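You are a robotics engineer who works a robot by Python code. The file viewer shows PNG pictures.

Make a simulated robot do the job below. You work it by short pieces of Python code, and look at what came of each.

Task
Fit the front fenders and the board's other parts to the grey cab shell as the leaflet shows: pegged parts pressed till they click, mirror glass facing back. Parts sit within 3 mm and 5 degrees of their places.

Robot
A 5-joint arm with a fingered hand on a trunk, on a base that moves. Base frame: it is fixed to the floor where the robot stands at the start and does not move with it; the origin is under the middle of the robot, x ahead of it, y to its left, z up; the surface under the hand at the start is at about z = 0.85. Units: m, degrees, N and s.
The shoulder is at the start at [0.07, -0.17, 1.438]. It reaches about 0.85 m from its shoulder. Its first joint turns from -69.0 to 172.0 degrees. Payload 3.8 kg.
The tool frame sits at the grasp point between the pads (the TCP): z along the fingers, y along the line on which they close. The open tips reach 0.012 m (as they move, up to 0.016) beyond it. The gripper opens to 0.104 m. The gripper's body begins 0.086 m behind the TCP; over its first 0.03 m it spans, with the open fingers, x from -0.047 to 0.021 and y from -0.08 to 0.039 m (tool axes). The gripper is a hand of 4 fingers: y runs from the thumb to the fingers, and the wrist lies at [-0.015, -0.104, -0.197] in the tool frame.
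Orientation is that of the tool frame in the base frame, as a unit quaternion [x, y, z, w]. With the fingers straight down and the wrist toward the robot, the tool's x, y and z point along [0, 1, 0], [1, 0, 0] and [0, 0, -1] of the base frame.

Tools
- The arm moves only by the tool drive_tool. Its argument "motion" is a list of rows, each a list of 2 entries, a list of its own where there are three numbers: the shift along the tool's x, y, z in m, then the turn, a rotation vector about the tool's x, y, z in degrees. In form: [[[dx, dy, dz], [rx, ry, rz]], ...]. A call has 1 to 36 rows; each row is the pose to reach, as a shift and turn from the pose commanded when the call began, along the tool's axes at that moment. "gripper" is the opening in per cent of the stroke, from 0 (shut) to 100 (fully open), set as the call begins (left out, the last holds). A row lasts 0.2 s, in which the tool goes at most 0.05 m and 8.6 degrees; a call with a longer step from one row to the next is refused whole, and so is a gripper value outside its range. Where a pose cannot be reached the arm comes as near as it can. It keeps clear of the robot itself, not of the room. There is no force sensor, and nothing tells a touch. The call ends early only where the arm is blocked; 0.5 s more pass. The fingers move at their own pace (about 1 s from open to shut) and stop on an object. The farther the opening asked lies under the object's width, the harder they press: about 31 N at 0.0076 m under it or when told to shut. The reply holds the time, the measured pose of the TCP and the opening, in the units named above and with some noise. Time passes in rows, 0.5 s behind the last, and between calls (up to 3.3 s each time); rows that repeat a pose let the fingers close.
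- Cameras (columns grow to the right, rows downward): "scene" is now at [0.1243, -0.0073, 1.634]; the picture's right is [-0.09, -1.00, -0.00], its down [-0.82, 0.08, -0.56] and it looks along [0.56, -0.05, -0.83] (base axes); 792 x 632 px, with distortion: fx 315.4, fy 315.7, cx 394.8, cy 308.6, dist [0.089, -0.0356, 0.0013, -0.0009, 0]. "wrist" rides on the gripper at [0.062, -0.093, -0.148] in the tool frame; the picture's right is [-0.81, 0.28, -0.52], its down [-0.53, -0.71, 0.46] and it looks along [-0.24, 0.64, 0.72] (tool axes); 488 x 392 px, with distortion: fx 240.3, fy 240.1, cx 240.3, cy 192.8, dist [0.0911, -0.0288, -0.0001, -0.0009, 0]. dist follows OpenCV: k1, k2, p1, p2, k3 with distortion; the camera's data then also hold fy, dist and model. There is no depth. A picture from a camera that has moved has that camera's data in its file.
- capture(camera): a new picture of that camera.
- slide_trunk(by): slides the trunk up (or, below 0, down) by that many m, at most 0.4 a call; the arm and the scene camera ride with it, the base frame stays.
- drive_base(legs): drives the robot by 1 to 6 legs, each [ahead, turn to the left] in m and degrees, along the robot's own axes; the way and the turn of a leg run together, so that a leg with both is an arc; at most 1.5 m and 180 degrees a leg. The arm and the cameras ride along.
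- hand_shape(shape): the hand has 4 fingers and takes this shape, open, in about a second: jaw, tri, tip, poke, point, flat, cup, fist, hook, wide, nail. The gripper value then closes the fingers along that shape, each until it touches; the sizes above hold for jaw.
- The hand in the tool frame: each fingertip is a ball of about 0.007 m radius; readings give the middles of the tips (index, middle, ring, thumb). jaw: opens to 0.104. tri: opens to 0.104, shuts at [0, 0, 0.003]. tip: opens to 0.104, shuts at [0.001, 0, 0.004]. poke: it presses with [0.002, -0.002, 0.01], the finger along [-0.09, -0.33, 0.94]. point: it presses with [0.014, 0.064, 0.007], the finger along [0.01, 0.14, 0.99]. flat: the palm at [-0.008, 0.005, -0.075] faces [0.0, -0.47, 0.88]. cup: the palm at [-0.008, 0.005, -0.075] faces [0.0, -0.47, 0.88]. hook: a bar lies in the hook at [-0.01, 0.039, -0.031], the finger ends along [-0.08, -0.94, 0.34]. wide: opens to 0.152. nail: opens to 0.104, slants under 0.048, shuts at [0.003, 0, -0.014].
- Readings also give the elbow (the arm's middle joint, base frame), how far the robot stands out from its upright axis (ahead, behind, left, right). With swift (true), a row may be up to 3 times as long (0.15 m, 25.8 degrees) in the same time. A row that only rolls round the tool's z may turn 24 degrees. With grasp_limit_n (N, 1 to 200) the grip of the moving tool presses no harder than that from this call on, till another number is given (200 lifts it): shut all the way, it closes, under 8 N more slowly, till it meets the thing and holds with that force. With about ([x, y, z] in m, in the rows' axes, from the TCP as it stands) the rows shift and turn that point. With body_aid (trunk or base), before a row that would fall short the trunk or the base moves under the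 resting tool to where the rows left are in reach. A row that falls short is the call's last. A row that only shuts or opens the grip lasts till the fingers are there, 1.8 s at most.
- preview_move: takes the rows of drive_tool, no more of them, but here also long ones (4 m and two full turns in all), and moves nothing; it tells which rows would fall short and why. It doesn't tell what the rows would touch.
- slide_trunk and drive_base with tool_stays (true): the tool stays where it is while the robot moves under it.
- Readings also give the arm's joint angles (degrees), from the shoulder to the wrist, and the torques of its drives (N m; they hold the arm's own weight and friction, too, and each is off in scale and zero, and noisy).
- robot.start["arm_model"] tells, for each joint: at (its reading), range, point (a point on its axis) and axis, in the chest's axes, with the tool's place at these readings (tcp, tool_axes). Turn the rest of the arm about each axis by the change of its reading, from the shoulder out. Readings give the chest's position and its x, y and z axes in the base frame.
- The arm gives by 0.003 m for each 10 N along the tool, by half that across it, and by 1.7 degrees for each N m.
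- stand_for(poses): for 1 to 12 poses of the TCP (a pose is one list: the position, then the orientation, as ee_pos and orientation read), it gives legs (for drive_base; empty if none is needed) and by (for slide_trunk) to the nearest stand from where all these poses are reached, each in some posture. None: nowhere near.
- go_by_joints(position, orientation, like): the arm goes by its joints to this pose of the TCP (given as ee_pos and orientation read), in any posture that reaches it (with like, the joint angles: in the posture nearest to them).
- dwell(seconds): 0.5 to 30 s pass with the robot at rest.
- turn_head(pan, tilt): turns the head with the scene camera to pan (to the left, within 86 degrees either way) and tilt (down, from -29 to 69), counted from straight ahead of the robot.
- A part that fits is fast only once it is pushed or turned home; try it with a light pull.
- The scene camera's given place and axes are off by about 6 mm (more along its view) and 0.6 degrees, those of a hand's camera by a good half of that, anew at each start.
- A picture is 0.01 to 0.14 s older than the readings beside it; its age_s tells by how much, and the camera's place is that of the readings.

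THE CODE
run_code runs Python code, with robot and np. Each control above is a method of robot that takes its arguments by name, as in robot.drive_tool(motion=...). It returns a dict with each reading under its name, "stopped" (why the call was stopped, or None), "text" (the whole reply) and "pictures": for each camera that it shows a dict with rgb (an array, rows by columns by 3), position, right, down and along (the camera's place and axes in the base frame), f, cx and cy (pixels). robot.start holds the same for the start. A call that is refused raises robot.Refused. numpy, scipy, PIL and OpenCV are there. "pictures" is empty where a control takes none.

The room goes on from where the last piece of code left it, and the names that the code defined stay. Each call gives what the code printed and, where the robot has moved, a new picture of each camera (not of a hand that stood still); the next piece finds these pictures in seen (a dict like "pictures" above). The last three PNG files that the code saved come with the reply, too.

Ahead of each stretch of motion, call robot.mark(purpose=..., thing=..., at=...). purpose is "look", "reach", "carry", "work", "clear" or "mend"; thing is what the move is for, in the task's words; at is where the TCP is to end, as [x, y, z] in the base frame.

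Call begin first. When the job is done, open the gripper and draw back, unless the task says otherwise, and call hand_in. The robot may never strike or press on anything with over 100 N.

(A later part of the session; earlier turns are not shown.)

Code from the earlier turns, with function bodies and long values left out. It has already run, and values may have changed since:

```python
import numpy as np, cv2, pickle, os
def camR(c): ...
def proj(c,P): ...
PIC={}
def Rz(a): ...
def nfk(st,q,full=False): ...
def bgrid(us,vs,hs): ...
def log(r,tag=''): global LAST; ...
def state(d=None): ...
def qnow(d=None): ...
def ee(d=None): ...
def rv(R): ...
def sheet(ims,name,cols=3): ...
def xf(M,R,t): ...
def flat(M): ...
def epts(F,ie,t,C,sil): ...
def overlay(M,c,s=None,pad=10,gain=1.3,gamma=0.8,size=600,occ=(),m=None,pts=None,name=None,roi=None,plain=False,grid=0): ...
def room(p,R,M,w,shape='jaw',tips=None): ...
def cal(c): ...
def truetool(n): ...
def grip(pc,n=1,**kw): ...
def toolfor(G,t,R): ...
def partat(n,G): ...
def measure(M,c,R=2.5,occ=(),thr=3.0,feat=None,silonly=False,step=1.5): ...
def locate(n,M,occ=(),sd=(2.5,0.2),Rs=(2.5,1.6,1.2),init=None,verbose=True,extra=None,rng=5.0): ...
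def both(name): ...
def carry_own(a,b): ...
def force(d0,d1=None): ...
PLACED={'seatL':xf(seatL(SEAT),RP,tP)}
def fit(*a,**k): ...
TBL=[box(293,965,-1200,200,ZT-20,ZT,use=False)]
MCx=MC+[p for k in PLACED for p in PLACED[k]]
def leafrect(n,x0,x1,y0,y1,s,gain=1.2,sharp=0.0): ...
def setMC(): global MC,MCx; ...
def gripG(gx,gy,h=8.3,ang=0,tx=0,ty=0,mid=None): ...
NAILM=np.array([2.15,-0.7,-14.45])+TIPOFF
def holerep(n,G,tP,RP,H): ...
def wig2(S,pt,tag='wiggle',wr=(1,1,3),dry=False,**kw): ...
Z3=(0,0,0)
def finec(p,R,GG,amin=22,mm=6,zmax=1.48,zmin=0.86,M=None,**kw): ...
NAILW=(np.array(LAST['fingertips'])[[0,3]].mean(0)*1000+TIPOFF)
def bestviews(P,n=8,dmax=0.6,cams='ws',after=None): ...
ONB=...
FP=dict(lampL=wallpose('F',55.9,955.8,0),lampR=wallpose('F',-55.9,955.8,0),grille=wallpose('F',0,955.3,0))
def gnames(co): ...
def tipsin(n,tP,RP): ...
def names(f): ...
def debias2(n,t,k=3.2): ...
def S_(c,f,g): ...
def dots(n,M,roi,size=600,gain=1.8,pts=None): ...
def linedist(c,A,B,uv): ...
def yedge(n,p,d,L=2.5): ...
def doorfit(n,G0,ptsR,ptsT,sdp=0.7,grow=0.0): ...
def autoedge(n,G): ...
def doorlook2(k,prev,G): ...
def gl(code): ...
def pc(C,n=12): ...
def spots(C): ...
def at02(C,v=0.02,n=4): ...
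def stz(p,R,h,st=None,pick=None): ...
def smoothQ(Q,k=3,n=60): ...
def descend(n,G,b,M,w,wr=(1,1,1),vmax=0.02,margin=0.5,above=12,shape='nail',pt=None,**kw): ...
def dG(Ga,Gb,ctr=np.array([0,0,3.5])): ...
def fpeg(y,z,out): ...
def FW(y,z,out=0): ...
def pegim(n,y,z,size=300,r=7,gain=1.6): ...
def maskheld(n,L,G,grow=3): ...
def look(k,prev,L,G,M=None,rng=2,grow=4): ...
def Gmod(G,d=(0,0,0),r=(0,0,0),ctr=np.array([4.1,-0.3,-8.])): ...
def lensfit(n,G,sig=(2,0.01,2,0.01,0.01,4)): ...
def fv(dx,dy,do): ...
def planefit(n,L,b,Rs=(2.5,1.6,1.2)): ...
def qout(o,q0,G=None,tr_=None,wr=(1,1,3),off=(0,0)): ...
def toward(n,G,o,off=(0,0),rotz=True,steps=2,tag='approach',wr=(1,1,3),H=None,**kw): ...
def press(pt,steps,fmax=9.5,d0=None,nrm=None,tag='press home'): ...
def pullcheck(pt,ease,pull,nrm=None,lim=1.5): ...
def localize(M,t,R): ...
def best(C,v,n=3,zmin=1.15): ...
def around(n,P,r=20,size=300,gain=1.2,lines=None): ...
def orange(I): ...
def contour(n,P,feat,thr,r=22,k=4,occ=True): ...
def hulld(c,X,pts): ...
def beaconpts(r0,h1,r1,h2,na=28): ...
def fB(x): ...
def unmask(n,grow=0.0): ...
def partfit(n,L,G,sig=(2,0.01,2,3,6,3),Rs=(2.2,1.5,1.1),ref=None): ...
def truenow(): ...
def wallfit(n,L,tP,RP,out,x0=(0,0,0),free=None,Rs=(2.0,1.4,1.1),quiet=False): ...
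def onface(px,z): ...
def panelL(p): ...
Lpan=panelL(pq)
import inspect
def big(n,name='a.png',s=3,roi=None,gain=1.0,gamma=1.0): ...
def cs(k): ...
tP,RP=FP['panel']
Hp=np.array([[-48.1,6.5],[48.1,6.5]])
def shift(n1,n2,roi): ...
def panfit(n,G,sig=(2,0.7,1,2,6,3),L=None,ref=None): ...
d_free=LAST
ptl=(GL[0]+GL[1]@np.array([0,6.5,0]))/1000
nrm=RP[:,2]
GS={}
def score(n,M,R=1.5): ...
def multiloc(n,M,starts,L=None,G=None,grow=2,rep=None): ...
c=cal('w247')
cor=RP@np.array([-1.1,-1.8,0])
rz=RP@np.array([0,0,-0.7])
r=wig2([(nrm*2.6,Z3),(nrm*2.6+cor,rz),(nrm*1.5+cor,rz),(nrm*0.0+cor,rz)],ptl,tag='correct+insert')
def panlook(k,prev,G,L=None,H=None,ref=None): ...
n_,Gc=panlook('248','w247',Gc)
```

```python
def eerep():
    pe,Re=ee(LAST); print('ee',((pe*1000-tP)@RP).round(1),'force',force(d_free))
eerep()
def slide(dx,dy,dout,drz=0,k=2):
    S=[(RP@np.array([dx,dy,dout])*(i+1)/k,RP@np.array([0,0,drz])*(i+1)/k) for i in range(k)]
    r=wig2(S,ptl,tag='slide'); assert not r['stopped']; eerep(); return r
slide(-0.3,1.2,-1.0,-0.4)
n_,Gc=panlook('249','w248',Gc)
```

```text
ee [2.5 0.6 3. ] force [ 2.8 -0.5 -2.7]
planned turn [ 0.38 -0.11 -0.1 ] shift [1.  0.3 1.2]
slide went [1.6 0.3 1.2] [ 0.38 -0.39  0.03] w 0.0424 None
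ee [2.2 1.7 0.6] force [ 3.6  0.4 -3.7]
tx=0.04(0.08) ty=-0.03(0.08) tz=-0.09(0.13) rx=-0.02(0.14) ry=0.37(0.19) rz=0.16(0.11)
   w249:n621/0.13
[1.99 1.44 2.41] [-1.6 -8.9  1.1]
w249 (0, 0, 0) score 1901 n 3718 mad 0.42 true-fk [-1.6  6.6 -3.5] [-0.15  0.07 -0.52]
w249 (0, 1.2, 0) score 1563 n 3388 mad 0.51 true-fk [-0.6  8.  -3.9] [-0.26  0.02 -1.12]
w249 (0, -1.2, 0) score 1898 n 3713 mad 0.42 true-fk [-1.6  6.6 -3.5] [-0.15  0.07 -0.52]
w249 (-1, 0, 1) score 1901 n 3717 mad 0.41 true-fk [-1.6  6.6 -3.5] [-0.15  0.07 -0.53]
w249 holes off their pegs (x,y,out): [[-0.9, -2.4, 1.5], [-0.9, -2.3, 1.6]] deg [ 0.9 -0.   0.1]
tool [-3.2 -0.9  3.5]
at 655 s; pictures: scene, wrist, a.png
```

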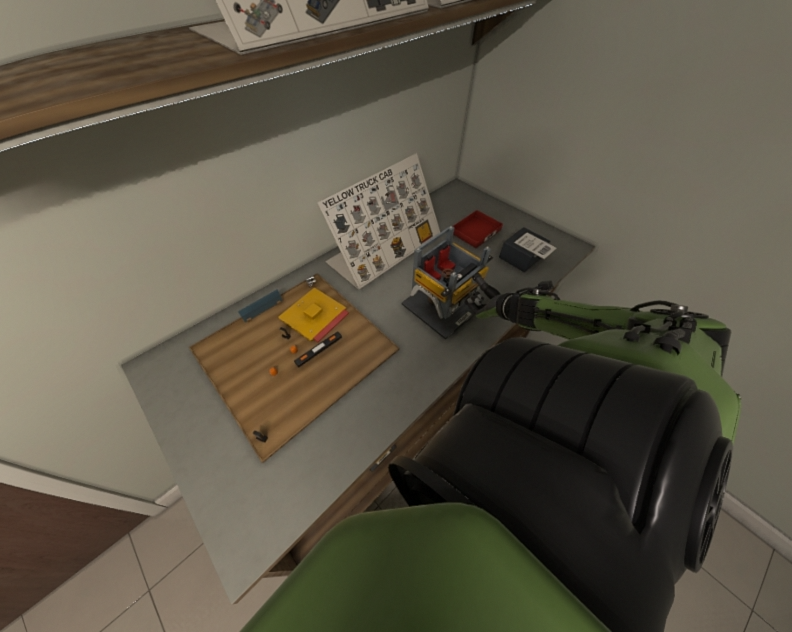

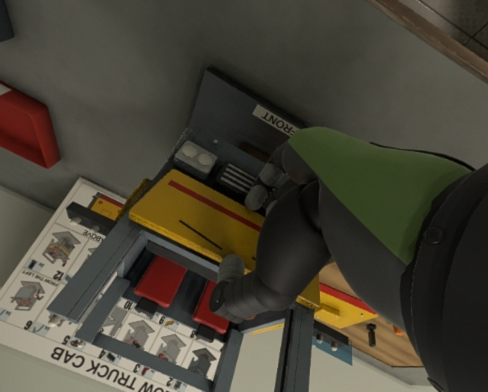

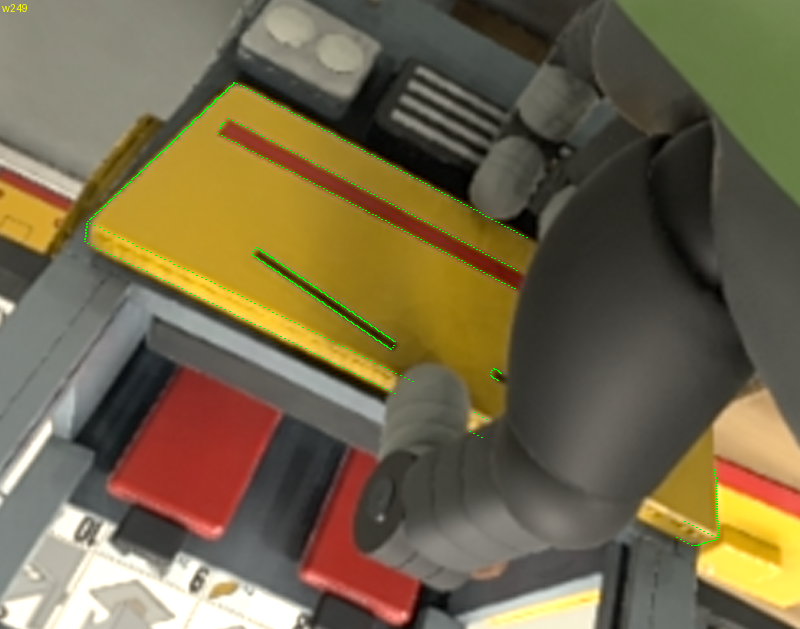

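```python
slide(0,0.8,-3.5,0)
n_,Gc=panlook('250','w249',Gc)
```

```text
planned turn [-0.09 -0.44 -0.39] shift [ 3.5 -0.   0.8]
slide went [ 1.2 -0.2  0.5] [-0.42 -0.4  -0.81] w 0.0427 None
ee [3.6 2.1 0.1] force [ 9.5 -1.1 -3.8]
tx=0.04(0.08) ty=0.33(0.08) tz=-0.30(0.12) rx=0.07(0.14) ry=-0.02(0.19) rz=0.57(0.11)
   w250:n623/0.14
[2.01 1.73 2.11] [-1.4 -8.9  1.6]
w250 (0, 0, 0) score 1914 n 3665 mad 0.42 true-fk [-1.7  6.2 -3.7] [ 0.01 -0.06 -0.48]
w250 (0, 1.2, 0) score 1433 n 3069 mad 0.42 true-fk [-1.6  8.  -3.7] [ 0.11 -0.07 -0.28]
w250 (0, -1.2, 0) score 1909 n 3653 mad 0.42 true-fk [-1.7  6.2 -3.7] [ 0.01 -0.06 -0.48]
w250 (-1, 0, 1) score 1916 n 3658 mad 0.42 true-fk [-1.7  6.2 -3.7] [ 0.01 -0.07 -0.48]
w250 holes off their pegs (x,y,out): [[-0.3, -2.0, 0.1], [-0.3, -2.4, 1.3]] deg [ 1.6 -0.8 -0.2]
tool [-2.7 -0.6  2.3]
at 656 s; pictures: scene, wrist, a.png
```

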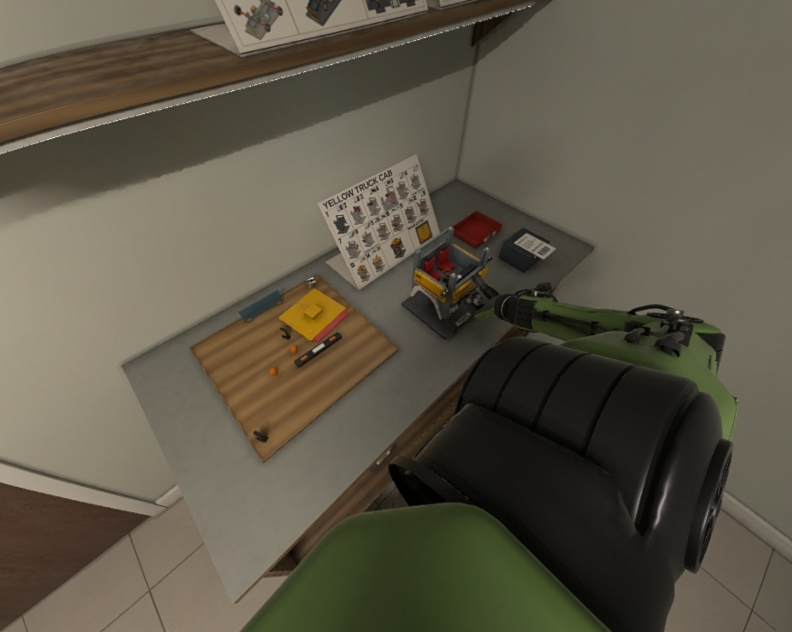

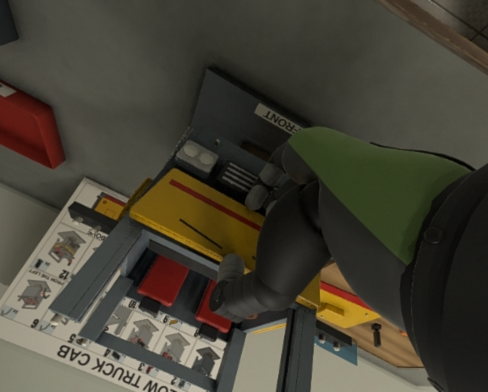

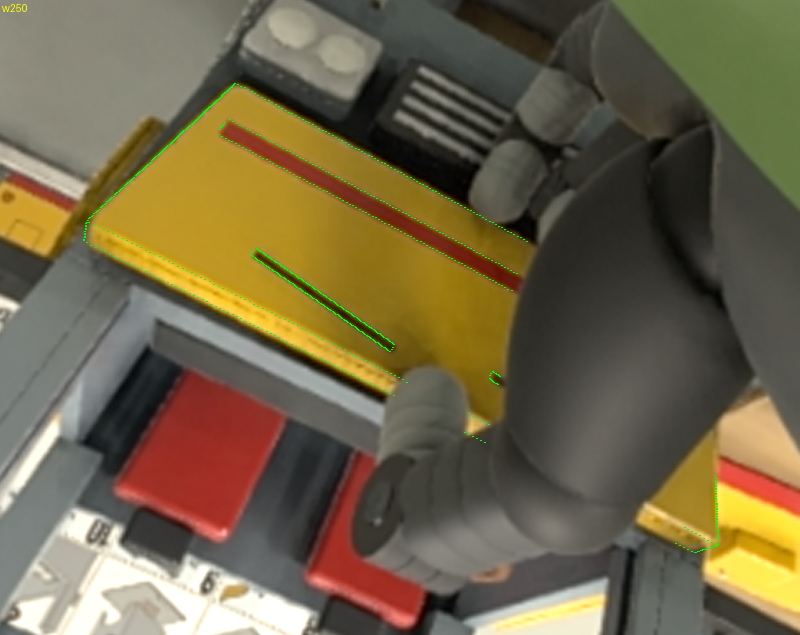

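```python
p_,R_=truetool(n_); print(room(p_*1000,R_,MCx,42,'nail',tips=LAST['fingertips']))
print(tipsin(n_,tP,RP)[1])
F_=flat(PLACED['grille'])[0]; print(((F_-tP)@RP).min(0).round(1),((F_-tP)@RP).max(0).round(1))
F_=flat(PLACED['lampR'])[0]; print(((F_-tP)@RP).min(0).round(1),((F_-tP)@RP).max(0).round(1))
for o_,x0 in ((0,(-0.4,-2.6,0)),(1.3,(-0.1,-1.8,0)),(2.6,(0.2,-1.0,0))):
    print('out',o_); p=wallfit(n_,Lpan,tP,RP,o_,x0)
sheet([big(n,None,s=8,roi=(118,200,230,290),gain=1.9,gamma=0.8) for n in ('w249','w250')]+[big(n,None,s=10,roi=(270,270,360,342),gain=1.5,gamma=0.8) for n in ('w249','w250')],'/workdir/a.png',2)
```

```text
{'index': 0.5, 'middle': 9.0, 'ring': 10.2, 'thumb': 8.4, 'palm': 56.0, 'wrist': 101.1, 'cam': 147.5}
[[-1.5, -29.7, 15.4], [-2.0, 28.1, 16.3]]
[-34.6 -63.5  -0. ] [ 33.6 -35.5  10.3]
[ 40.4 -60.7  -0. ] [ 70.4 -37.3  10.9]
out 0
x=-0.08(0.05) y=-2.77(0.03) rz=-0.55(0.05)
   w250:n625/0.32
out 1.3
x=-0.36(0.05) y=-2.02(0.04) rz=-0.47(0.05)
   w250:n619/0.53
out 2.6
x=-0.66(0.05) y=-0.80(0.04) rz=-0.60(0.06)
   w250:n602/0.31
at 656 s; pictures: a.png
```

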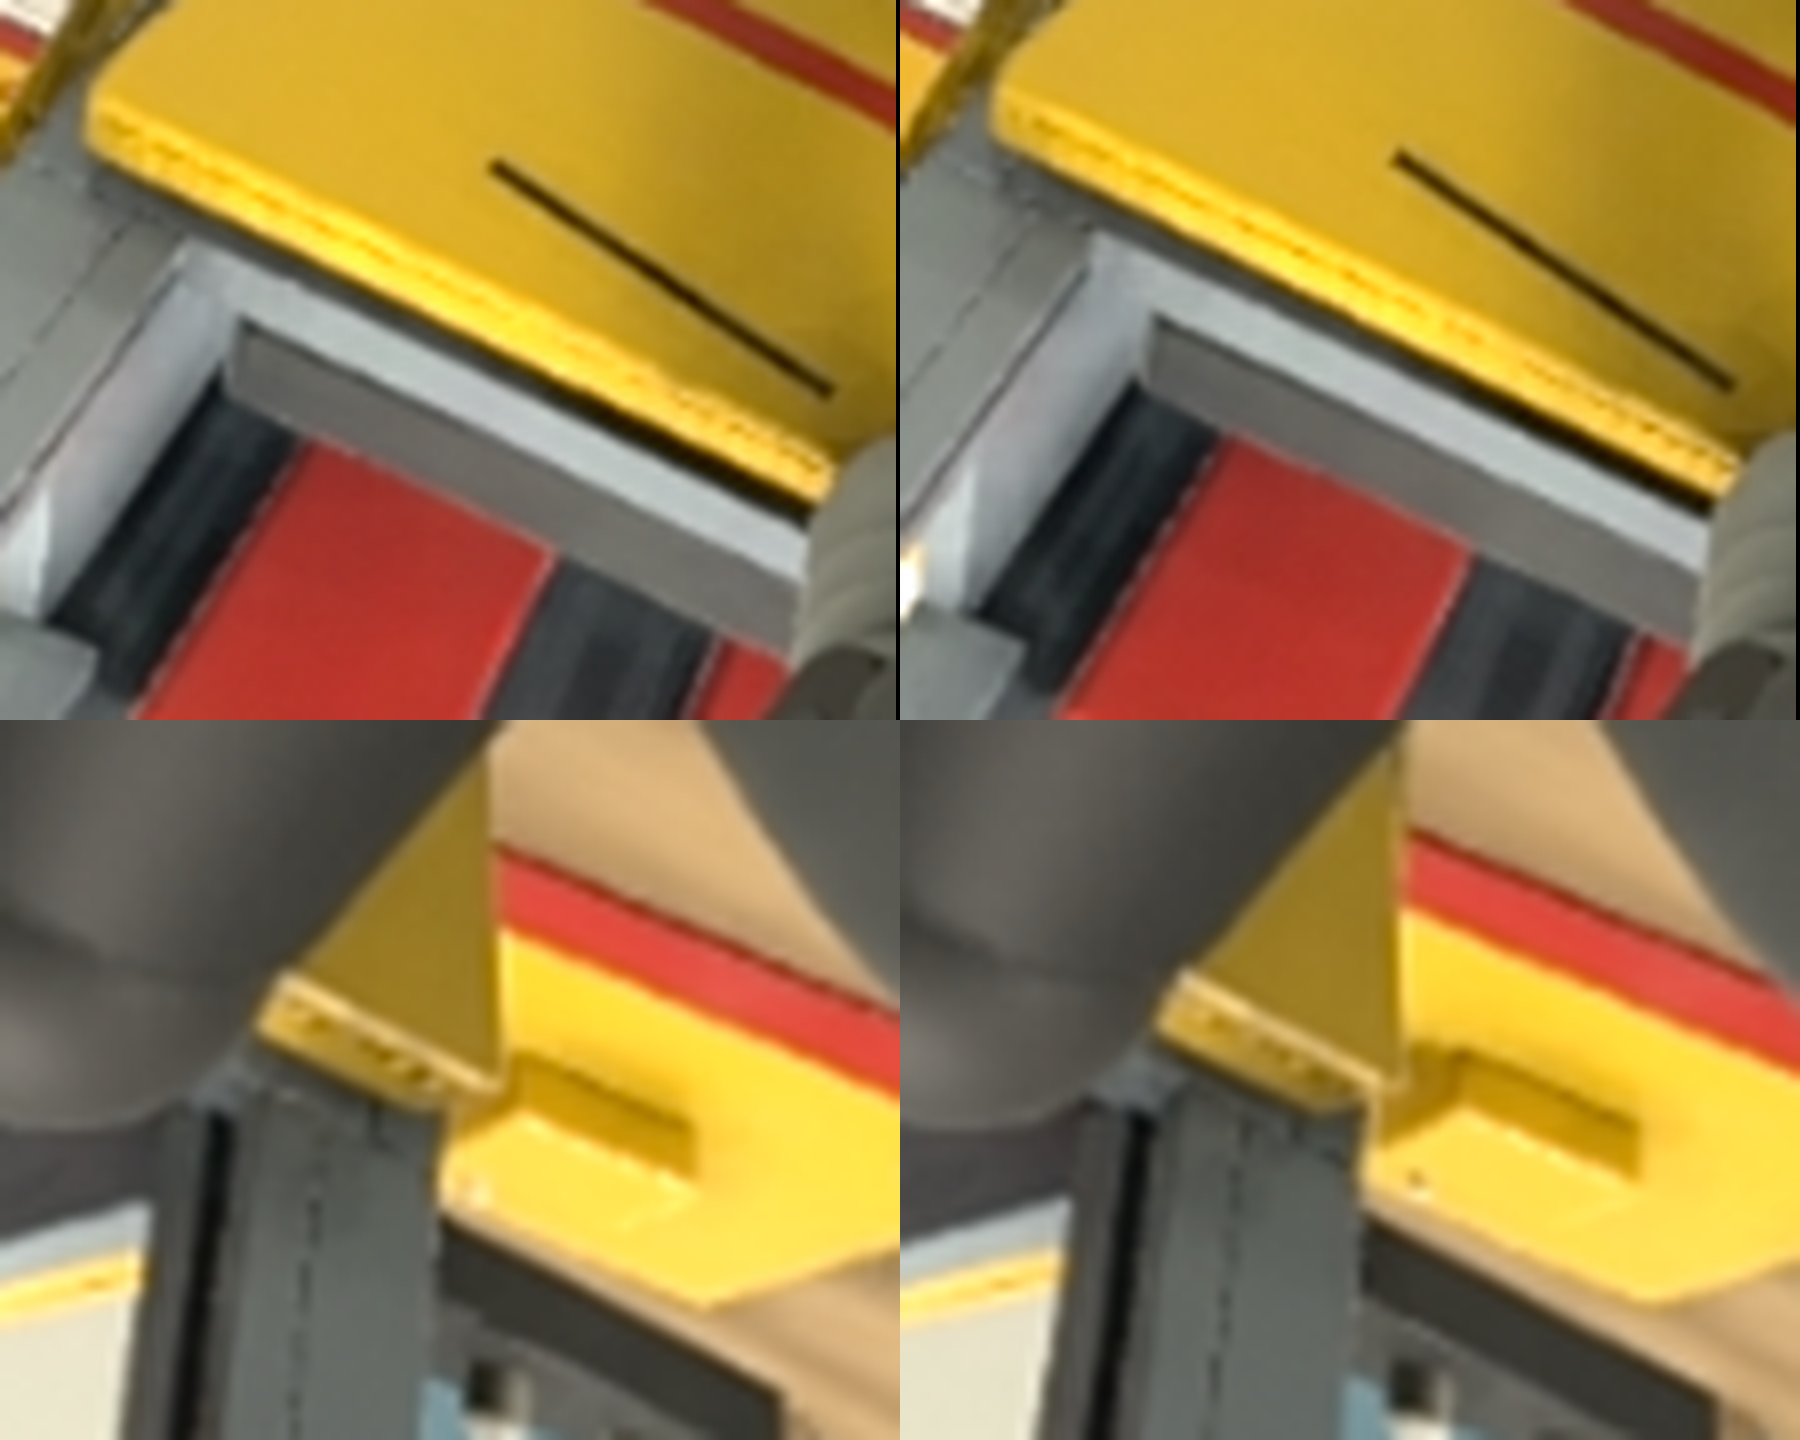

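```python
for n in ('w245','w246','w247','w248','w249','w250'): print(n,PIC[n]['read']['fingertips'][0],PIC[n]['read']['fingertips'][3],PIC[n]['read']['gripper_width'])
tG,RG_=FP['grille'][0],FP['grille'][1]@Rz(180); MG=[m for m in MCx]
for n in ('w229','w230','w231','w232','w233','w234','w235'):
    p_,R_=truetool(n); print(n,'tool',((p_*1000-tG)@RG_).round(1),'force',force(PIC['w229']['read'],PIC[n]['read']),PIC[n]['read']['fingertips'][0],PIC[n]['read']['fingertips'][3])
big('w250',s=12,roi=(205,150,300,230),gain=2.2,gamma=0.7)
```

```text
w245 [0.0012, 0.0277, -0.0138] [0.0012, -0.0296, -0.0142] 0.0426
w246 [0.0012, 0.0277, -0.0138] [0.0015, -0.0294, -0.0142] 0.0426
w247 [0.001, 0.0289, -0.0138] [0.0015, -0.0294, -0.0142] 0.0424
w248 [0.001, 0.0289, -0.0138] [0.0015, -0.0294, -0.0142] 0.0424
w249 [0.001, 0.0289, -0.0138] [0.0015, -0.0294, -0.0142] 0.0424
w250 [0.001, 0.0289, -0.0138] [0.002, -0.0289, -0.0136] 0.0427
w229 tool [1.7 1.8 7.5] force [0. 0. 0.] [0.004, 0.0161, -0.0123] [0.0035, -0.0197, -0.0139]
w230 tool [ 2.2 -0.5  4.2] force [ 1.9  0.1 -1.5] [0.004, 0.0161, -0.0123] [0.0035, -0.0197, -0.0139]
w231 tool [2.5 0.4 3.5] force [ 7.5 -0.6 -3.5] [0.004, 0.0161, -0.0123] [0.0035, -0.0197, -0.0139]
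w232 tool [2.7 1.4 1.2] force [ 2.2  0.7 -2.3] [0.0034, 0.0176, -0.0109] [0.0035, -0.0197, -0.0139]
w233 tool [ 2.4  1.4 -0.2] force [11.2 -2.6 -8.1] [0.0028, 0.0177, -0.0136] [0.0035, -0.0197, -0.0139]
w234 tool [1.8 1.2 0.2] force [ 9.  -0.8 -2.8] [0.0028, 0.0177, -0.0136] [0.0029, -0.0201, -0.0157]
w235 tool [2.8 1.4 2.6] force [-1.9  0.8 -0.3] [0.0021, 0.0167, -0.0143] [0.0037, -0.0201, -0.0142]
at 656 s; pictures: a.png
```

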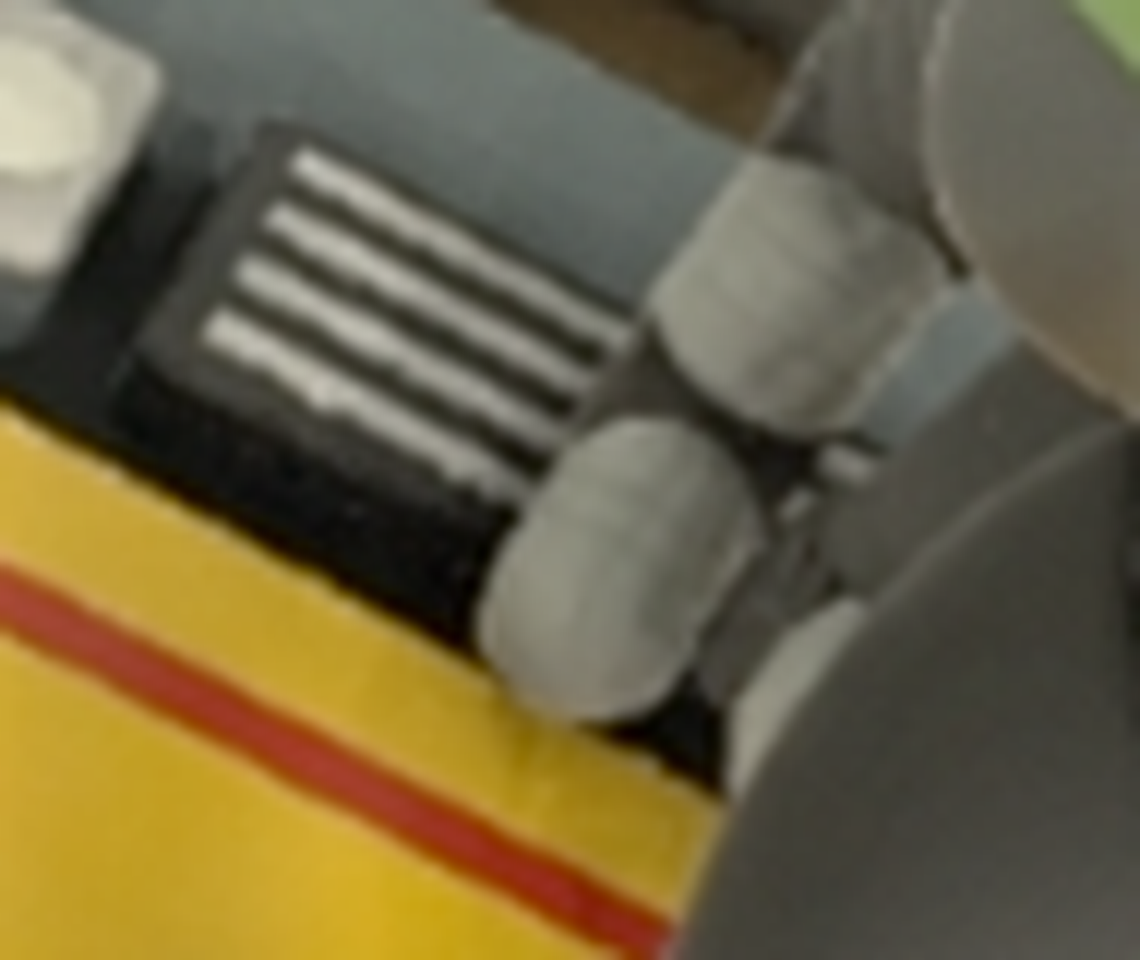

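```python
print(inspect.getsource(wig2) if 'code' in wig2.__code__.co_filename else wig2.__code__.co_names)
S=[(RP@np.array([0,0.4,-0.5]),RP@np.array([-1.6,0,0])),(RP@np.array([0,0.8,-1.5]),RP@np.array([-3.2,0,0]))]
wig2(S,ptl,tag='tip+press',wr=(3,0.2,3),dry=True)
print(RP.round(2))
```

```text
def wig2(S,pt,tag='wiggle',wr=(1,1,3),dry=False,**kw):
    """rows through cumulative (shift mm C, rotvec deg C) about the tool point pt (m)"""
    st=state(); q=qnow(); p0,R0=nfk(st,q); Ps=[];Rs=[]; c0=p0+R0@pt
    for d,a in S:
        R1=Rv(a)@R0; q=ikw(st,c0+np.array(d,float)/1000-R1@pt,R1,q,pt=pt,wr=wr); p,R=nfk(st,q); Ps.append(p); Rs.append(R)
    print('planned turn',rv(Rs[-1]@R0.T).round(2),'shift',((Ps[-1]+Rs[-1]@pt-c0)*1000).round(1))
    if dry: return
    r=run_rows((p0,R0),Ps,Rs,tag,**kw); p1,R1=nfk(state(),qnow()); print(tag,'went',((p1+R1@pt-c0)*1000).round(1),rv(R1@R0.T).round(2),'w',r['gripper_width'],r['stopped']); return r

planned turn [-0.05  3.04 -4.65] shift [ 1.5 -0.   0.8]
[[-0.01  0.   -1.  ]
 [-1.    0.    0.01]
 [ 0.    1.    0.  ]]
at 656 s; pictures: none, as the robot has not moved
```

```python
S=[(RP@np.array([0,0.5,-0.5]),RP@np.array([-1.1,0,0])),(RP@np.array([0,1.0,-1.5]),RP@np.array([-2.2,0,0]))]
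r=wig2(S,ptl,tag='tip+press',wr=(3,0.2,3)); assert not r['stopped']; eerep(); print(LAST['fingertips'])
n_,Gc=panlook('251','w250',Gmod(Gc,(0,0,0),(0,-3,0)))
p_,R_=truetool(n_); print(room(p_*1000,R_,MCx,42,'nail',tips=LAST['fingertips'])); print(tipsin(n_,tP,RP)[1])
```

```text
planned turn [-0.    2.1  -2.95] shift [ 1.5 -0.   1. ]
tip+press went [2.1 1.4 1. ] [ 0.27  2.52 -2.66] w 0.0437 None
ee [ 2.4  3.2 -2.4] force [12.5 -1.6 -6.1]
[[0.0008, 0.0292, -0.0135], [-0.0093, -0.0016, -0.0593], [-0.0245, -0.0039, -0.0655], [0.0012, -0.0275, -0.0143]]
tx=0.28(0.10) ty=1.11(0.08) tz=0.19(0.12) rx=0.94(0.13) ry=-1.02(0.22) rz=0.16(0.12)
   w251:n621/0.15
[1.58 2.68 2.16] [ -0.5 -12.9   1.6]
w251 (0, 0, 0) score 1308 n 3371 mad 0.59 true-fk [-1.2  5.7 -4.3] [-0.08 -0.1  -0.33]
w251 (0, 1.2, 0) score 1119 n 2908 mad 0.52 true-fk [-1.2  7.9 -4.3] [ 0.12 -0.1  -0.08]
w251 (0, -1.2, 0) score 1975 n 3671 mad 0.36 true-fk [-1.3  4.5 -4.3] [-0.05 -0.1  -0.46]
w251 (-1, 0, 1) score 1217 n 3428 mad 0.74 true-fk [-1.3  5.5 -4.3] [-0.32 -0.07 -0.35]
w251 holes off their pegs (x,y,out): [[-0.5, -2.4, -1.2], [-0.5, -3.1, -2.2]] deg [-0.   0.6 -0.4]
tool [-2.6 -0.1  0. ]
{'index': -0.3, 'middle': 7.7, 'ring': 8.3, 'thumb': 5.4, 'palm': 53.5, 'wrist': 93.7, 'cam': 142.3}
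[[-2.2, -29.0, 14.1], [-3.3, 27.7, 13.3]]
at 657 s; pictures: scene, wrist, a.png
```

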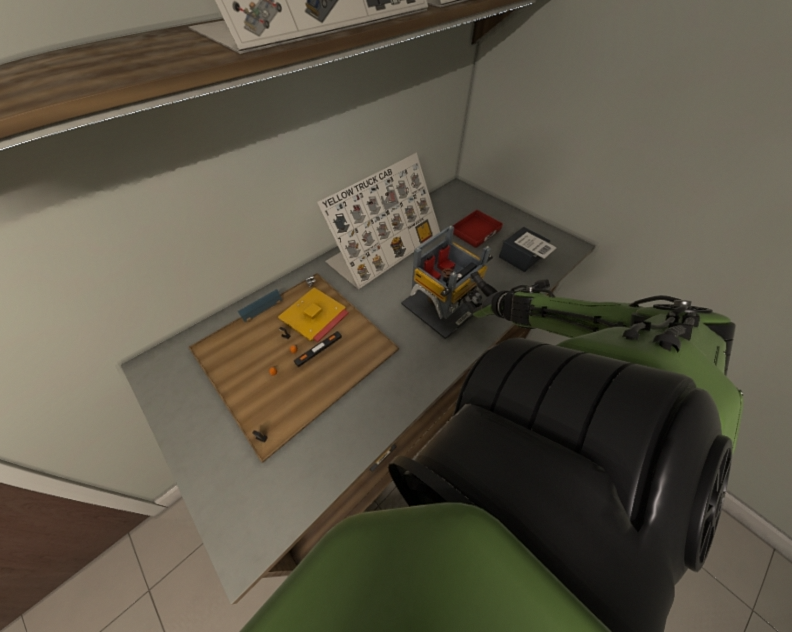

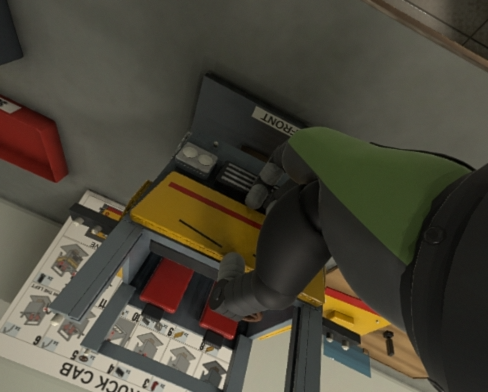

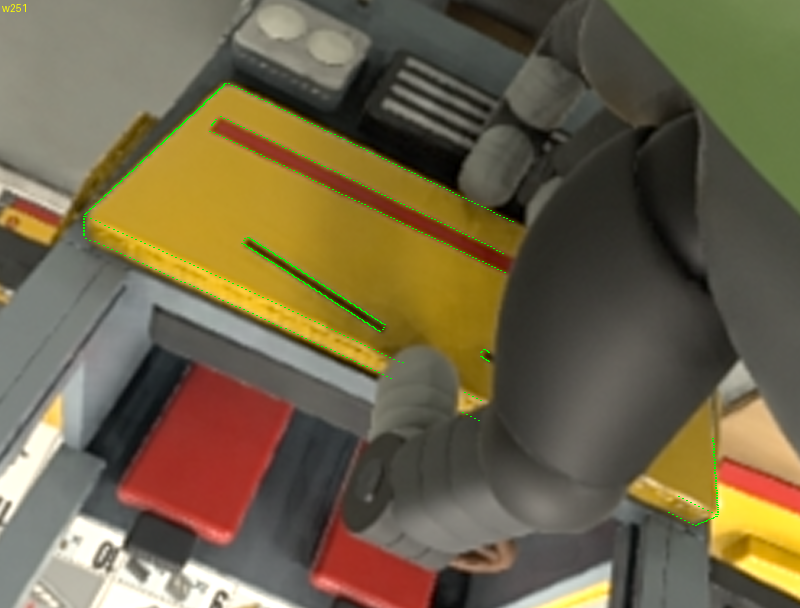

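```python
r=wig2([(nrm*2.7+[0,0,-0.7],Z3),(nrm*5.5+[0,-0.3,-1.5],Z3)],ptl,tag='ease',wr=(1,0.3,3)); eerep()
r=grip(0,1,grasp_limit_n=1.5)
r=wig2([(nrm*1.7,Z3),(nrm*3.5,Z3)],ptl,tag='light pull',wr=(1,0.3,3)); eerep(); print(LAST['fingertips'],LAST['gripper_width'])
both('252'); n_='w252'; PIC[n_]['own']=carry_own('w251',n_); unmask(n_,0)
Lseat=xf(Lpan,RP,tP+RP@np.array([-0.2,-1.5,0]))
multiloc(n_,MCx,[(0,0,0),(0,1.2,0),(0,2.4,0),(-1,0,1)],Lpan,Gc)
p_,R_=truetool(n_); print('tool',((p_*1000-tP)@RP).round(1))
p=wallfit(n_,Lpan,tP,RP,-1.5,(-0.5,-2.7,0),free=dict(o=4,ry=3,rx=2.0),Rs=(3,2,1.4,1.1))
overlay(fit.Ms[0],n_,size=800,gain=1.7,pad=25,name='/workdir/a.png')
```

```text
planned turn [0.09 0.22 1.41] shift [-5.5 -0.2 -1.5]
ease went [ 0.3 -1.8  1. ] [0.26 0.03 1.41] w 0.0432 None
ee [ 2.8  3.1 -2. ] force [-4.2  1.8  2.6]
grip None 0.0456 [[0.001, 0.0298, -0.0131], [-0.0093, -0.0016, -0.0593], [-0.0245, -0.0039, -0.0655], [-0.0005, -0.0281, -0.0152]]
planned turn [0.07 0.16 1.19] shift [-3.5  0.  -0. ]
light pull went [-5.3 -0.6 -1.2] [0.05 0.22 0.98] w 0.0349 None
ee [2.7 3.7 4.2] force [ 2.9 -0.3 -4.9]
[[0.0019, 0.0229, -0.014], [-0.009, -0.0037, -0.0476], [-0.0246, -0.007, -0.056], [0.0027, -0.0242, -0.0148]] 0.0349
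w252 (0, 0, 0) score 1536 n 3287 mad 0.48 true-fk [-2.2  4.8 -2.7] [ 0.25 -0.07  0.06]
w252 (0, 1.2, 0) score 1958 n 3678 mad 0.34 true-fk [-2.1  6.3 -2.8] [ 0.02 -0.08 -0.53]
w252 (0, 2.4, 0) score 1961 n 3691 mad 0.35 true-fk [-2.1  6.3 -2.8] [ 0.02 -0.08 -0.53]
w252 (-1, 0, 1) score 1522 n 3299 mad 0.50 true-fk [-2.4  4.8 -2.6] [ 0.23 -0.04  0.05]
tool [-3.3  0.2  6.4]
x=-0.70(0.07) y=-3.04(0.12) rz=-0.43(0.14) o=-1.99(0.15) ry=0.79(0.23) rx=-0.22(0.14)
   w252:n598/0.13
at 660 s; pictures: scene, wrist, a.png
```

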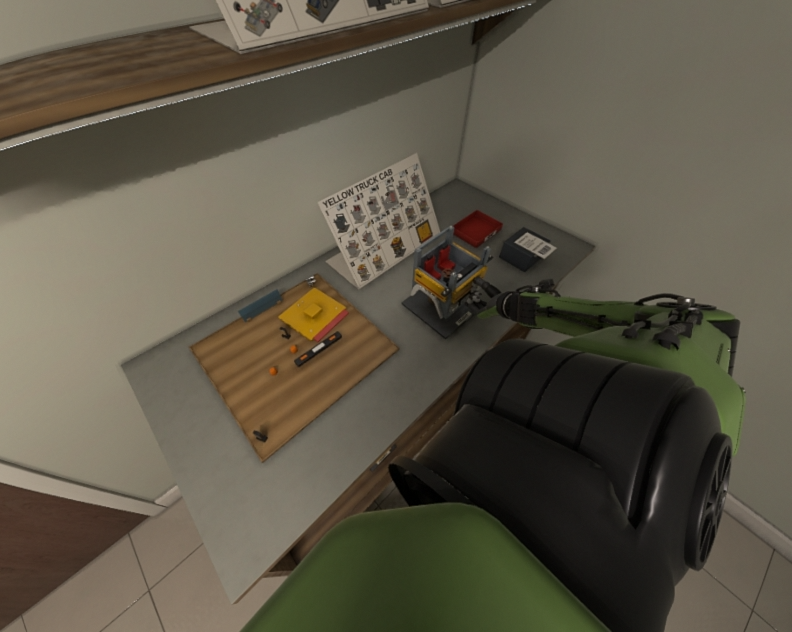

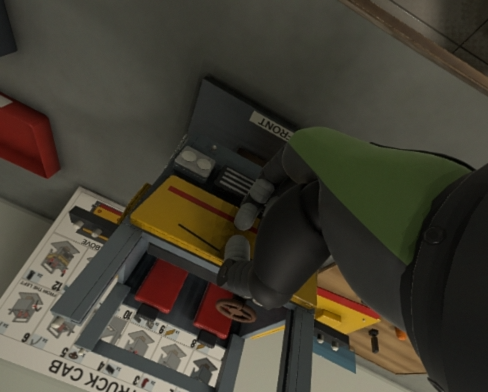

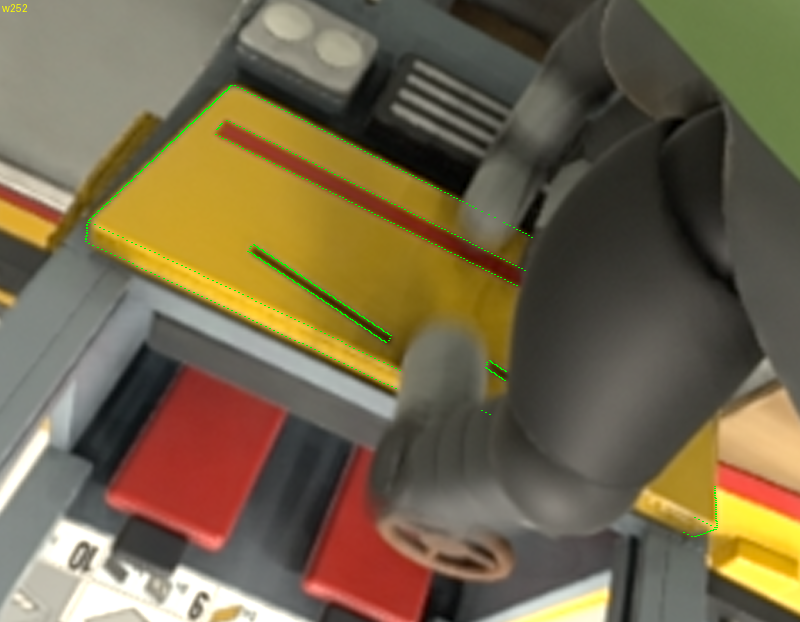

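```python
PLACED['panel']=xf(Lpan,RP,tP+RP@np.array([-0.2,-1.6,0])); ONB.pop('panel'); setMC()
print(FP['bumper'],ONB['bumper'][1]); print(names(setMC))
for m in Lbum: 
    F_=flat([m])[0]; print(F_.min(0).round(1),F_.max(0).round(1))
vs=bestviews(np.array([627.3,-206.1,862]),8,cams='w'); print(vs)
ims=[around(v[1],np.array([627.3,-206.1,862]),r=85,size=450,gain=1.6) for v in vs[:8]]
sheet(ims,'/workdir/a.png',4)
leafrect('w5',0,450,0,315,3.4).save('/workdir/b.png')
```

```text
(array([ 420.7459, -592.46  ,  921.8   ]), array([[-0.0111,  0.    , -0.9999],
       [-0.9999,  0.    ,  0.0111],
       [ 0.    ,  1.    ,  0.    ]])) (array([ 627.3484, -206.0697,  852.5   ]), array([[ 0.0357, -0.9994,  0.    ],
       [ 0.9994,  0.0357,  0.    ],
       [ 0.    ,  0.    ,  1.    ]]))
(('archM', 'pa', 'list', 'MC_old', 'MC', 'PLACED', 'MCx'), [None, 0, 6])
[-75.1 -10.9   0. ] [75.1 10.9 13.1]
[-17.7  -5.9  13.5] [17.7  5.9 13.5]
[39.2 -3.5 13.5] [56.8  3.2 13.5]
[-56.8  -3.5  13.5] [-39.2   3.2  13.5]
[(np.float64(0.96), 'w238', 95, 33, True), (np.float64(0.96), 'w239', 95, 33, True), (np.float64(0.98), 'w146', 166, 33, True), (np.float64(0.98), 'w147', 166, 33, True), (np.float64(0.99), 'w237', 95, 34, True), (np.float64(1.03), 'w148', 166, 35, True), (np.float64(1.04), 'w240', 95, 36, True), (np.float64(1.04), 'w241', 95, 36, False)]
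at 660 s; pictures: a.png, b.png
```

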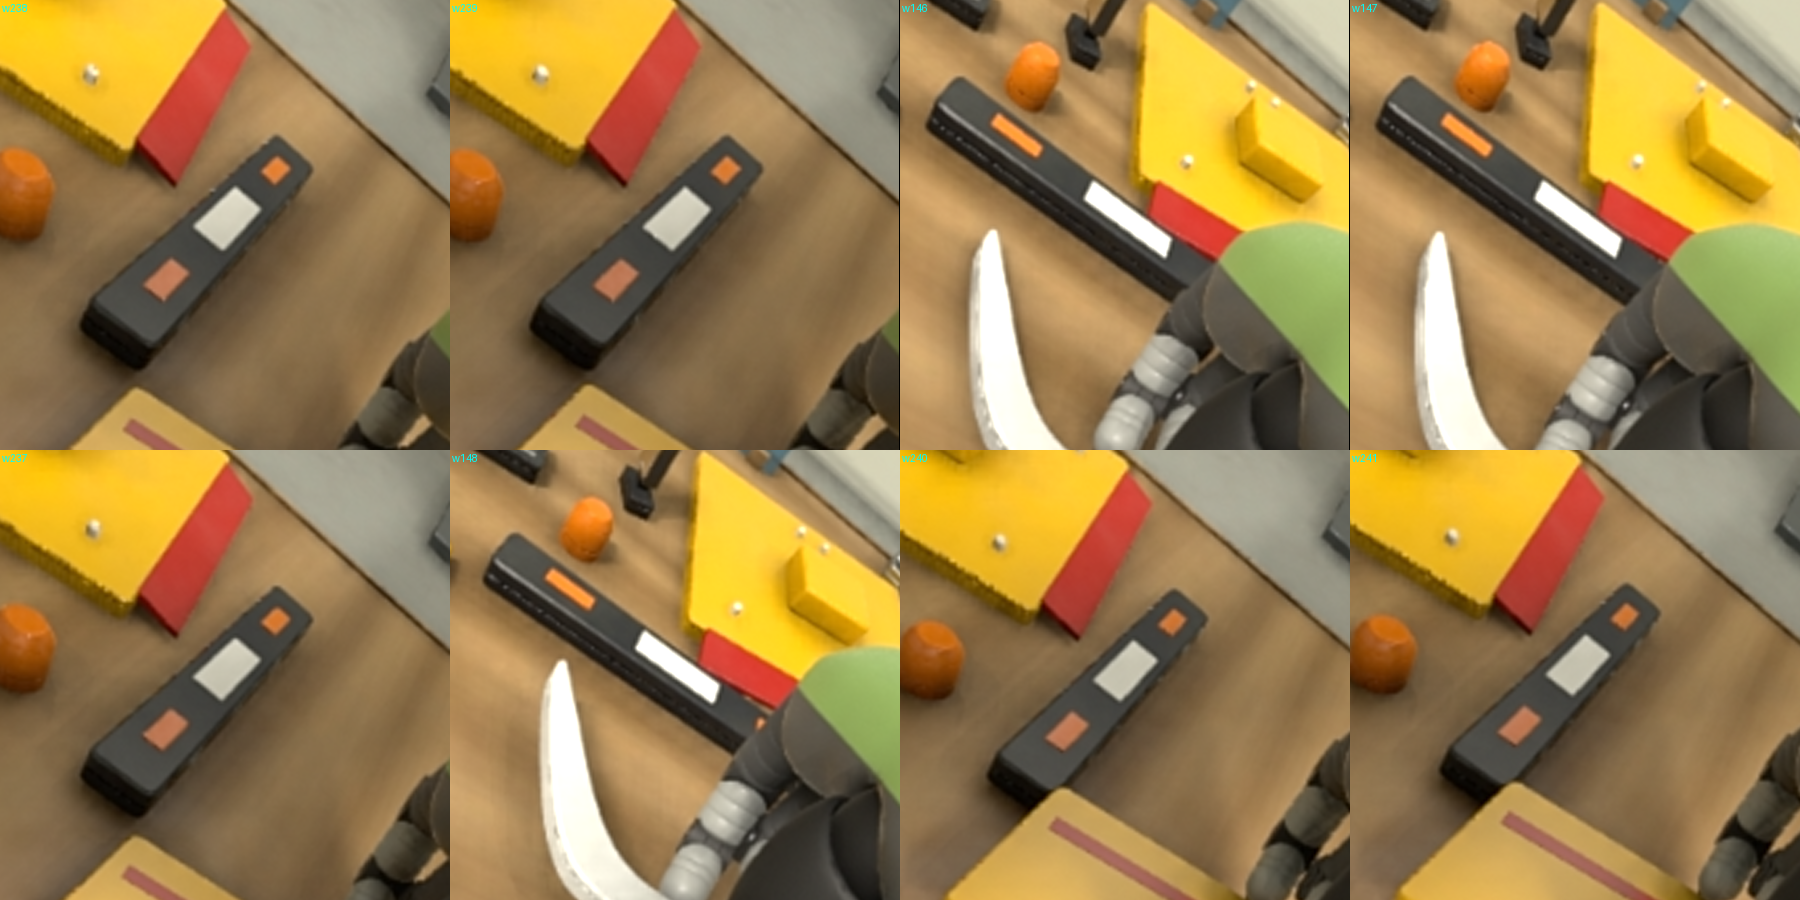

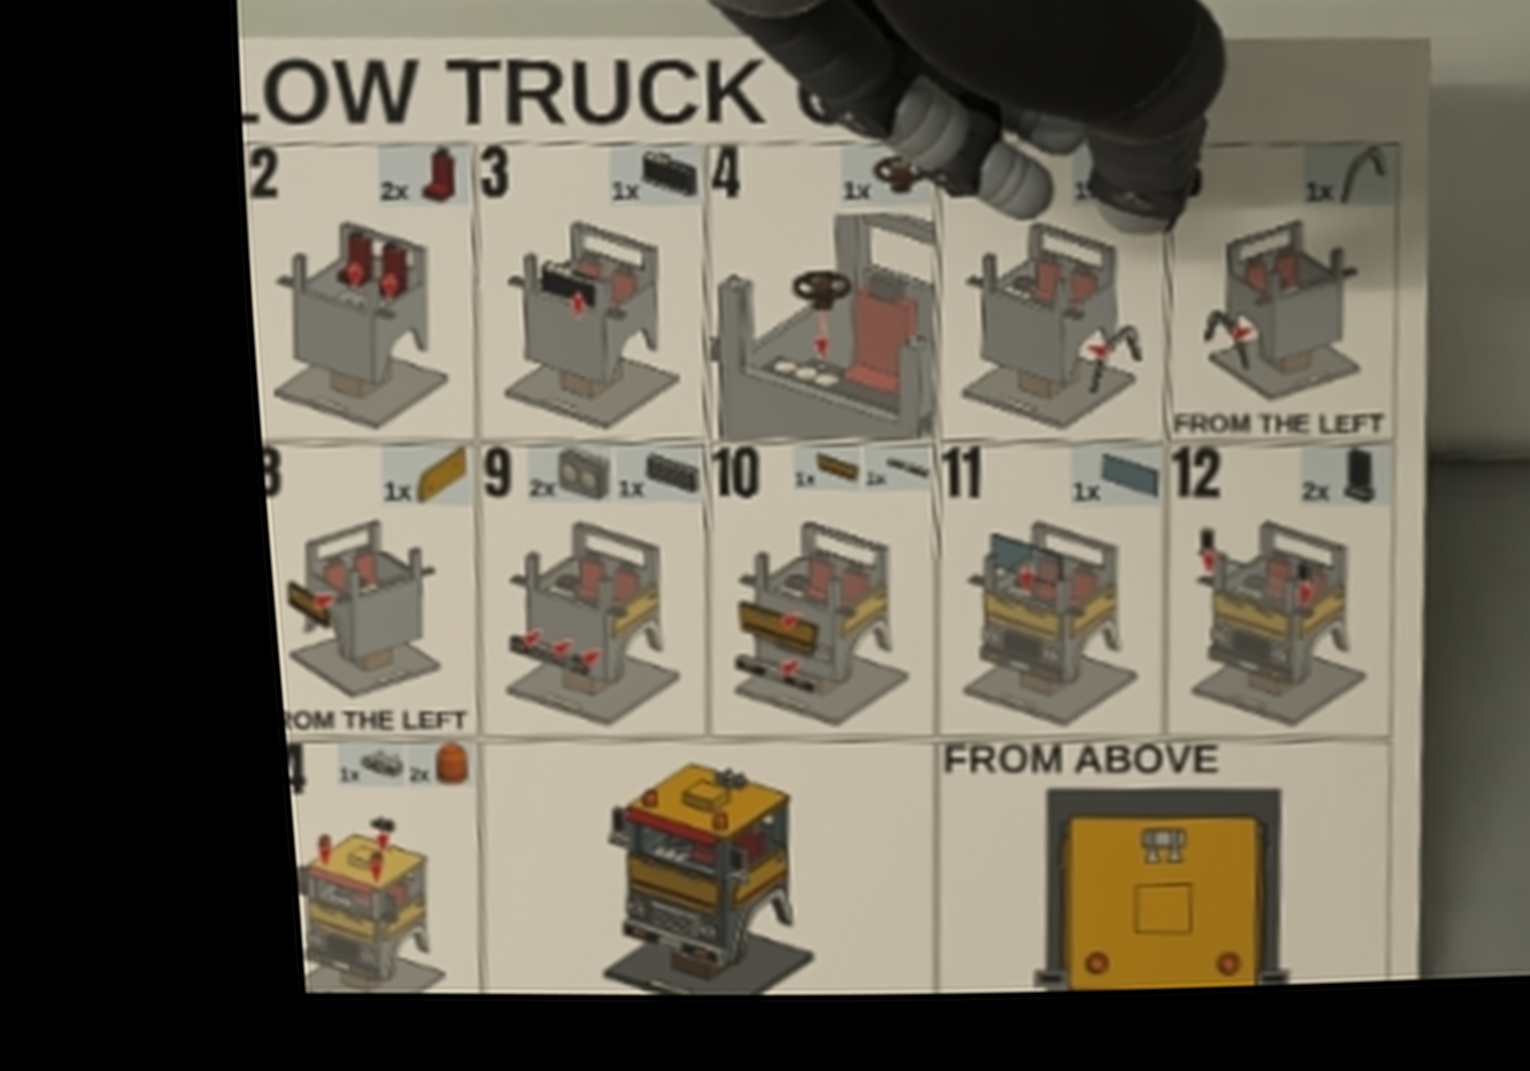

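```python
st=state(); GH=bgrid([st[0]],[st[1]],np.arange(-60,100,2.0))
print(NAILW,NAILM)
GB=gripG(0,0,h=13.1+5.0,ang=0,tx=0,mid=NAILM); print(GB)
bB=ONB['bumper'][1]
for fl in (0,180):
    pG,RG=toolfor(GB,bB[0],bB[1]@Rz(fl)); C=finec(pG,RG,GH,hc=-0.06); print('pick',fl); pc(C)
for fl in (0,180):
    p2,R2_=toolfor(GB,FP['bumper'][0],FP['bumper'][1]@Rz(fl)); C2=finec(p2,R2_,GH,hc=-0.06); print('place',fl,room(p2*1000,R2_,MCx+TBL,17,'nail')); pc(C2)
```

```text
[  2.95  -0.2  -13.6 ] [  3.85  -0.6  -13.95]
(array([ 3.85, -0.6 ,  4.15]), array([[ 1.,  0.,  0.],
       [ 0., -1.,  0.],
       [ 0.,  0., -1.]]))
pick 0
  u 0.02 v 0.02 h -18 z 1.414 q [ 35. -10.  40. -39. -13.] sens [-0.  -1.  -0.2] arm 0.070
  u 0.02 v 0.02 h -16 z 1.375 q [ 30.  -8.  56. -50. -12.] sens [-0.1 -1.1 -0.2] arm 0.070
  u 0.02 v 0.02 h -14 z 1.310 q [ 29.  -7.  72. -64. -11.] sens [-0.1 -1.2 -0.1] arm 0.070
  u 0.02 v 0.02 h  46 z 1.360 q [-57.  77.  91. -28. 117.] sens [ 2.1  1.5 -2.8] arm 0.070
  u 0.02 v 0.02 h  48 z 1.376 q [-54.  72.  88. -27. 113.] sens [ 1.7  1.  -1.7] arm 0.070
  u 0.02 v 0.02 h  50 z 1.393 q [-52.  67.  84. -25. 109.] sens [ 1.5  0.8 -1.1] arm 0.070
  u 0.02 v 0.02 h  52 z 1.415 q [-48.  61.  79. -22. 104.] sens [ 1.4  0.5 -0.7] arm 0.070
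  u 0.02 v 0.02 h  54 z 1.443 q [-43.  55.  71. -19.  98.] sens [ 1.2  0.3 -0.5] arm 0.070
  u 0.02 v 0.02 h  56 z 1.479 q [-36.  48.  60. -13.  91.] sens [ 1.2  0.1 -0.3] arm 0.070
pick 180
place 0 {'index': 11.5, 'middle': 21.9, 'ring': 26.2, 'thumb': 0.6, 'palm': 33.1, 'wrist': 95.3, 'cam': 128.3}
  u 0.02 v 0.02 h  -4 z 1.304 q [ -38.   74.   79.   14. -108.] sens [ 4.3 -2.1 -4.3] arm 0.070
  u 0.02 v 0.02 h  -2 z 1.323 q [ -37.   70.   75.   16. -111.] sens [ 3.5 -1.8 -3.5] arm 0.070
  u 0.02 v 0.02 h   0 z 1.341 q [ -37.   67.   72.   18. -112.] sens [ 2.9 -1.7 -3.1] arm 0.070
  u 0.02 v 0.02 h   2 z 1.358 q [ -36.   64.   68.   20. -114.] sens [ 2.5 -1.7 -2.8] arm 0.070
  u 0.02 v 0.02 h   4 z 1.375 q [ -35.   61.   63.   23. -116.] sens [ 2.2 -1.6 -2.5] arm 0.070
  u 0.02 v 0.02 h   6 z 1.390 q [ -34.   59.   58.   25. -118.] sens [ 1.9 -1.7 -2.4] arm 0.070
  u 0.02 v 0.02 h   8 z 1.404 q [ -33.   56.   53.   28. -119.] sens [ 1.8 -1.8 -2.4] arm 0.070
  u 0.02 v 0.02 h  10 z 1.417 q [ -31.   54.   48.   31. -120.] sens [ 1.7 -1.9 -2.4] arm 0.070
  u 0.02 v 0.02 h  12 z 1.428 q [ -30.   52.   42.   35. -121.] sens [ 1.6 -2.2 -2.5] arm 0.070
  u 0.02 v 0.02 h  14 z 1.437 q [ -28.   50.   36.   39. -122.] sens [ 1.6 -2.6 -2.9] arm 0.070
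  u 0.02 v 0.02 h  16 z 1.444 q [ -26.   49.   30.   42. -122.] sens [ 1.6 -3.4 -3.5] arm 0.070
  u 0.02 v 0.02 h  18 z 1.447 q [ -25.   48.   24.   46. -123.] sens [ 1.8 -4.9 -4.9] arm 0.070
place 180 {'index': 2.1, 'middle': 13.0, 'ring': 17.0, 'thumb': 9.9, 'palm': 15.5, 'wrist': -14.9, 'cam': 8.2}
  u 0.02 v 0.02 h -26 z 0.923 q [23. 52. 85. 31. 65.] sens [ 2.5 -1.2  0.3] arm 0.028
  u 0.02 v 0.02 h -26 z 1.012 q [19. 45. 76. 42. 57.] sens [ 2.  -1.1 -0.2] arm 0.028
  u 0.02 v 0.02 h -24 z 1.102 q [17. 41. 62. 57. 52.] sens [ 1.7 -1.1 -0.7] arm 0.028
  u 0.02 v 0.02 h -22 z 1.148 q [17. 39. 52. 66. 49.] sens [ 1.6 -1.3 -1. ] arm 0.028
  u 0.02 v 0.02 h -20 z 1.180 q [18. 38. 42. 73. 48.] sens [ 1.7 -1.7 -1.4] arm 0.028
  u 0.02 v 0.02 h -18 z 1.201 q [20. 38. 33. 80. 47.] sens [ 1.9 -2.4 -2. ] arm 0.028
at 660 s; pictures: none, as the robot has not moved
```

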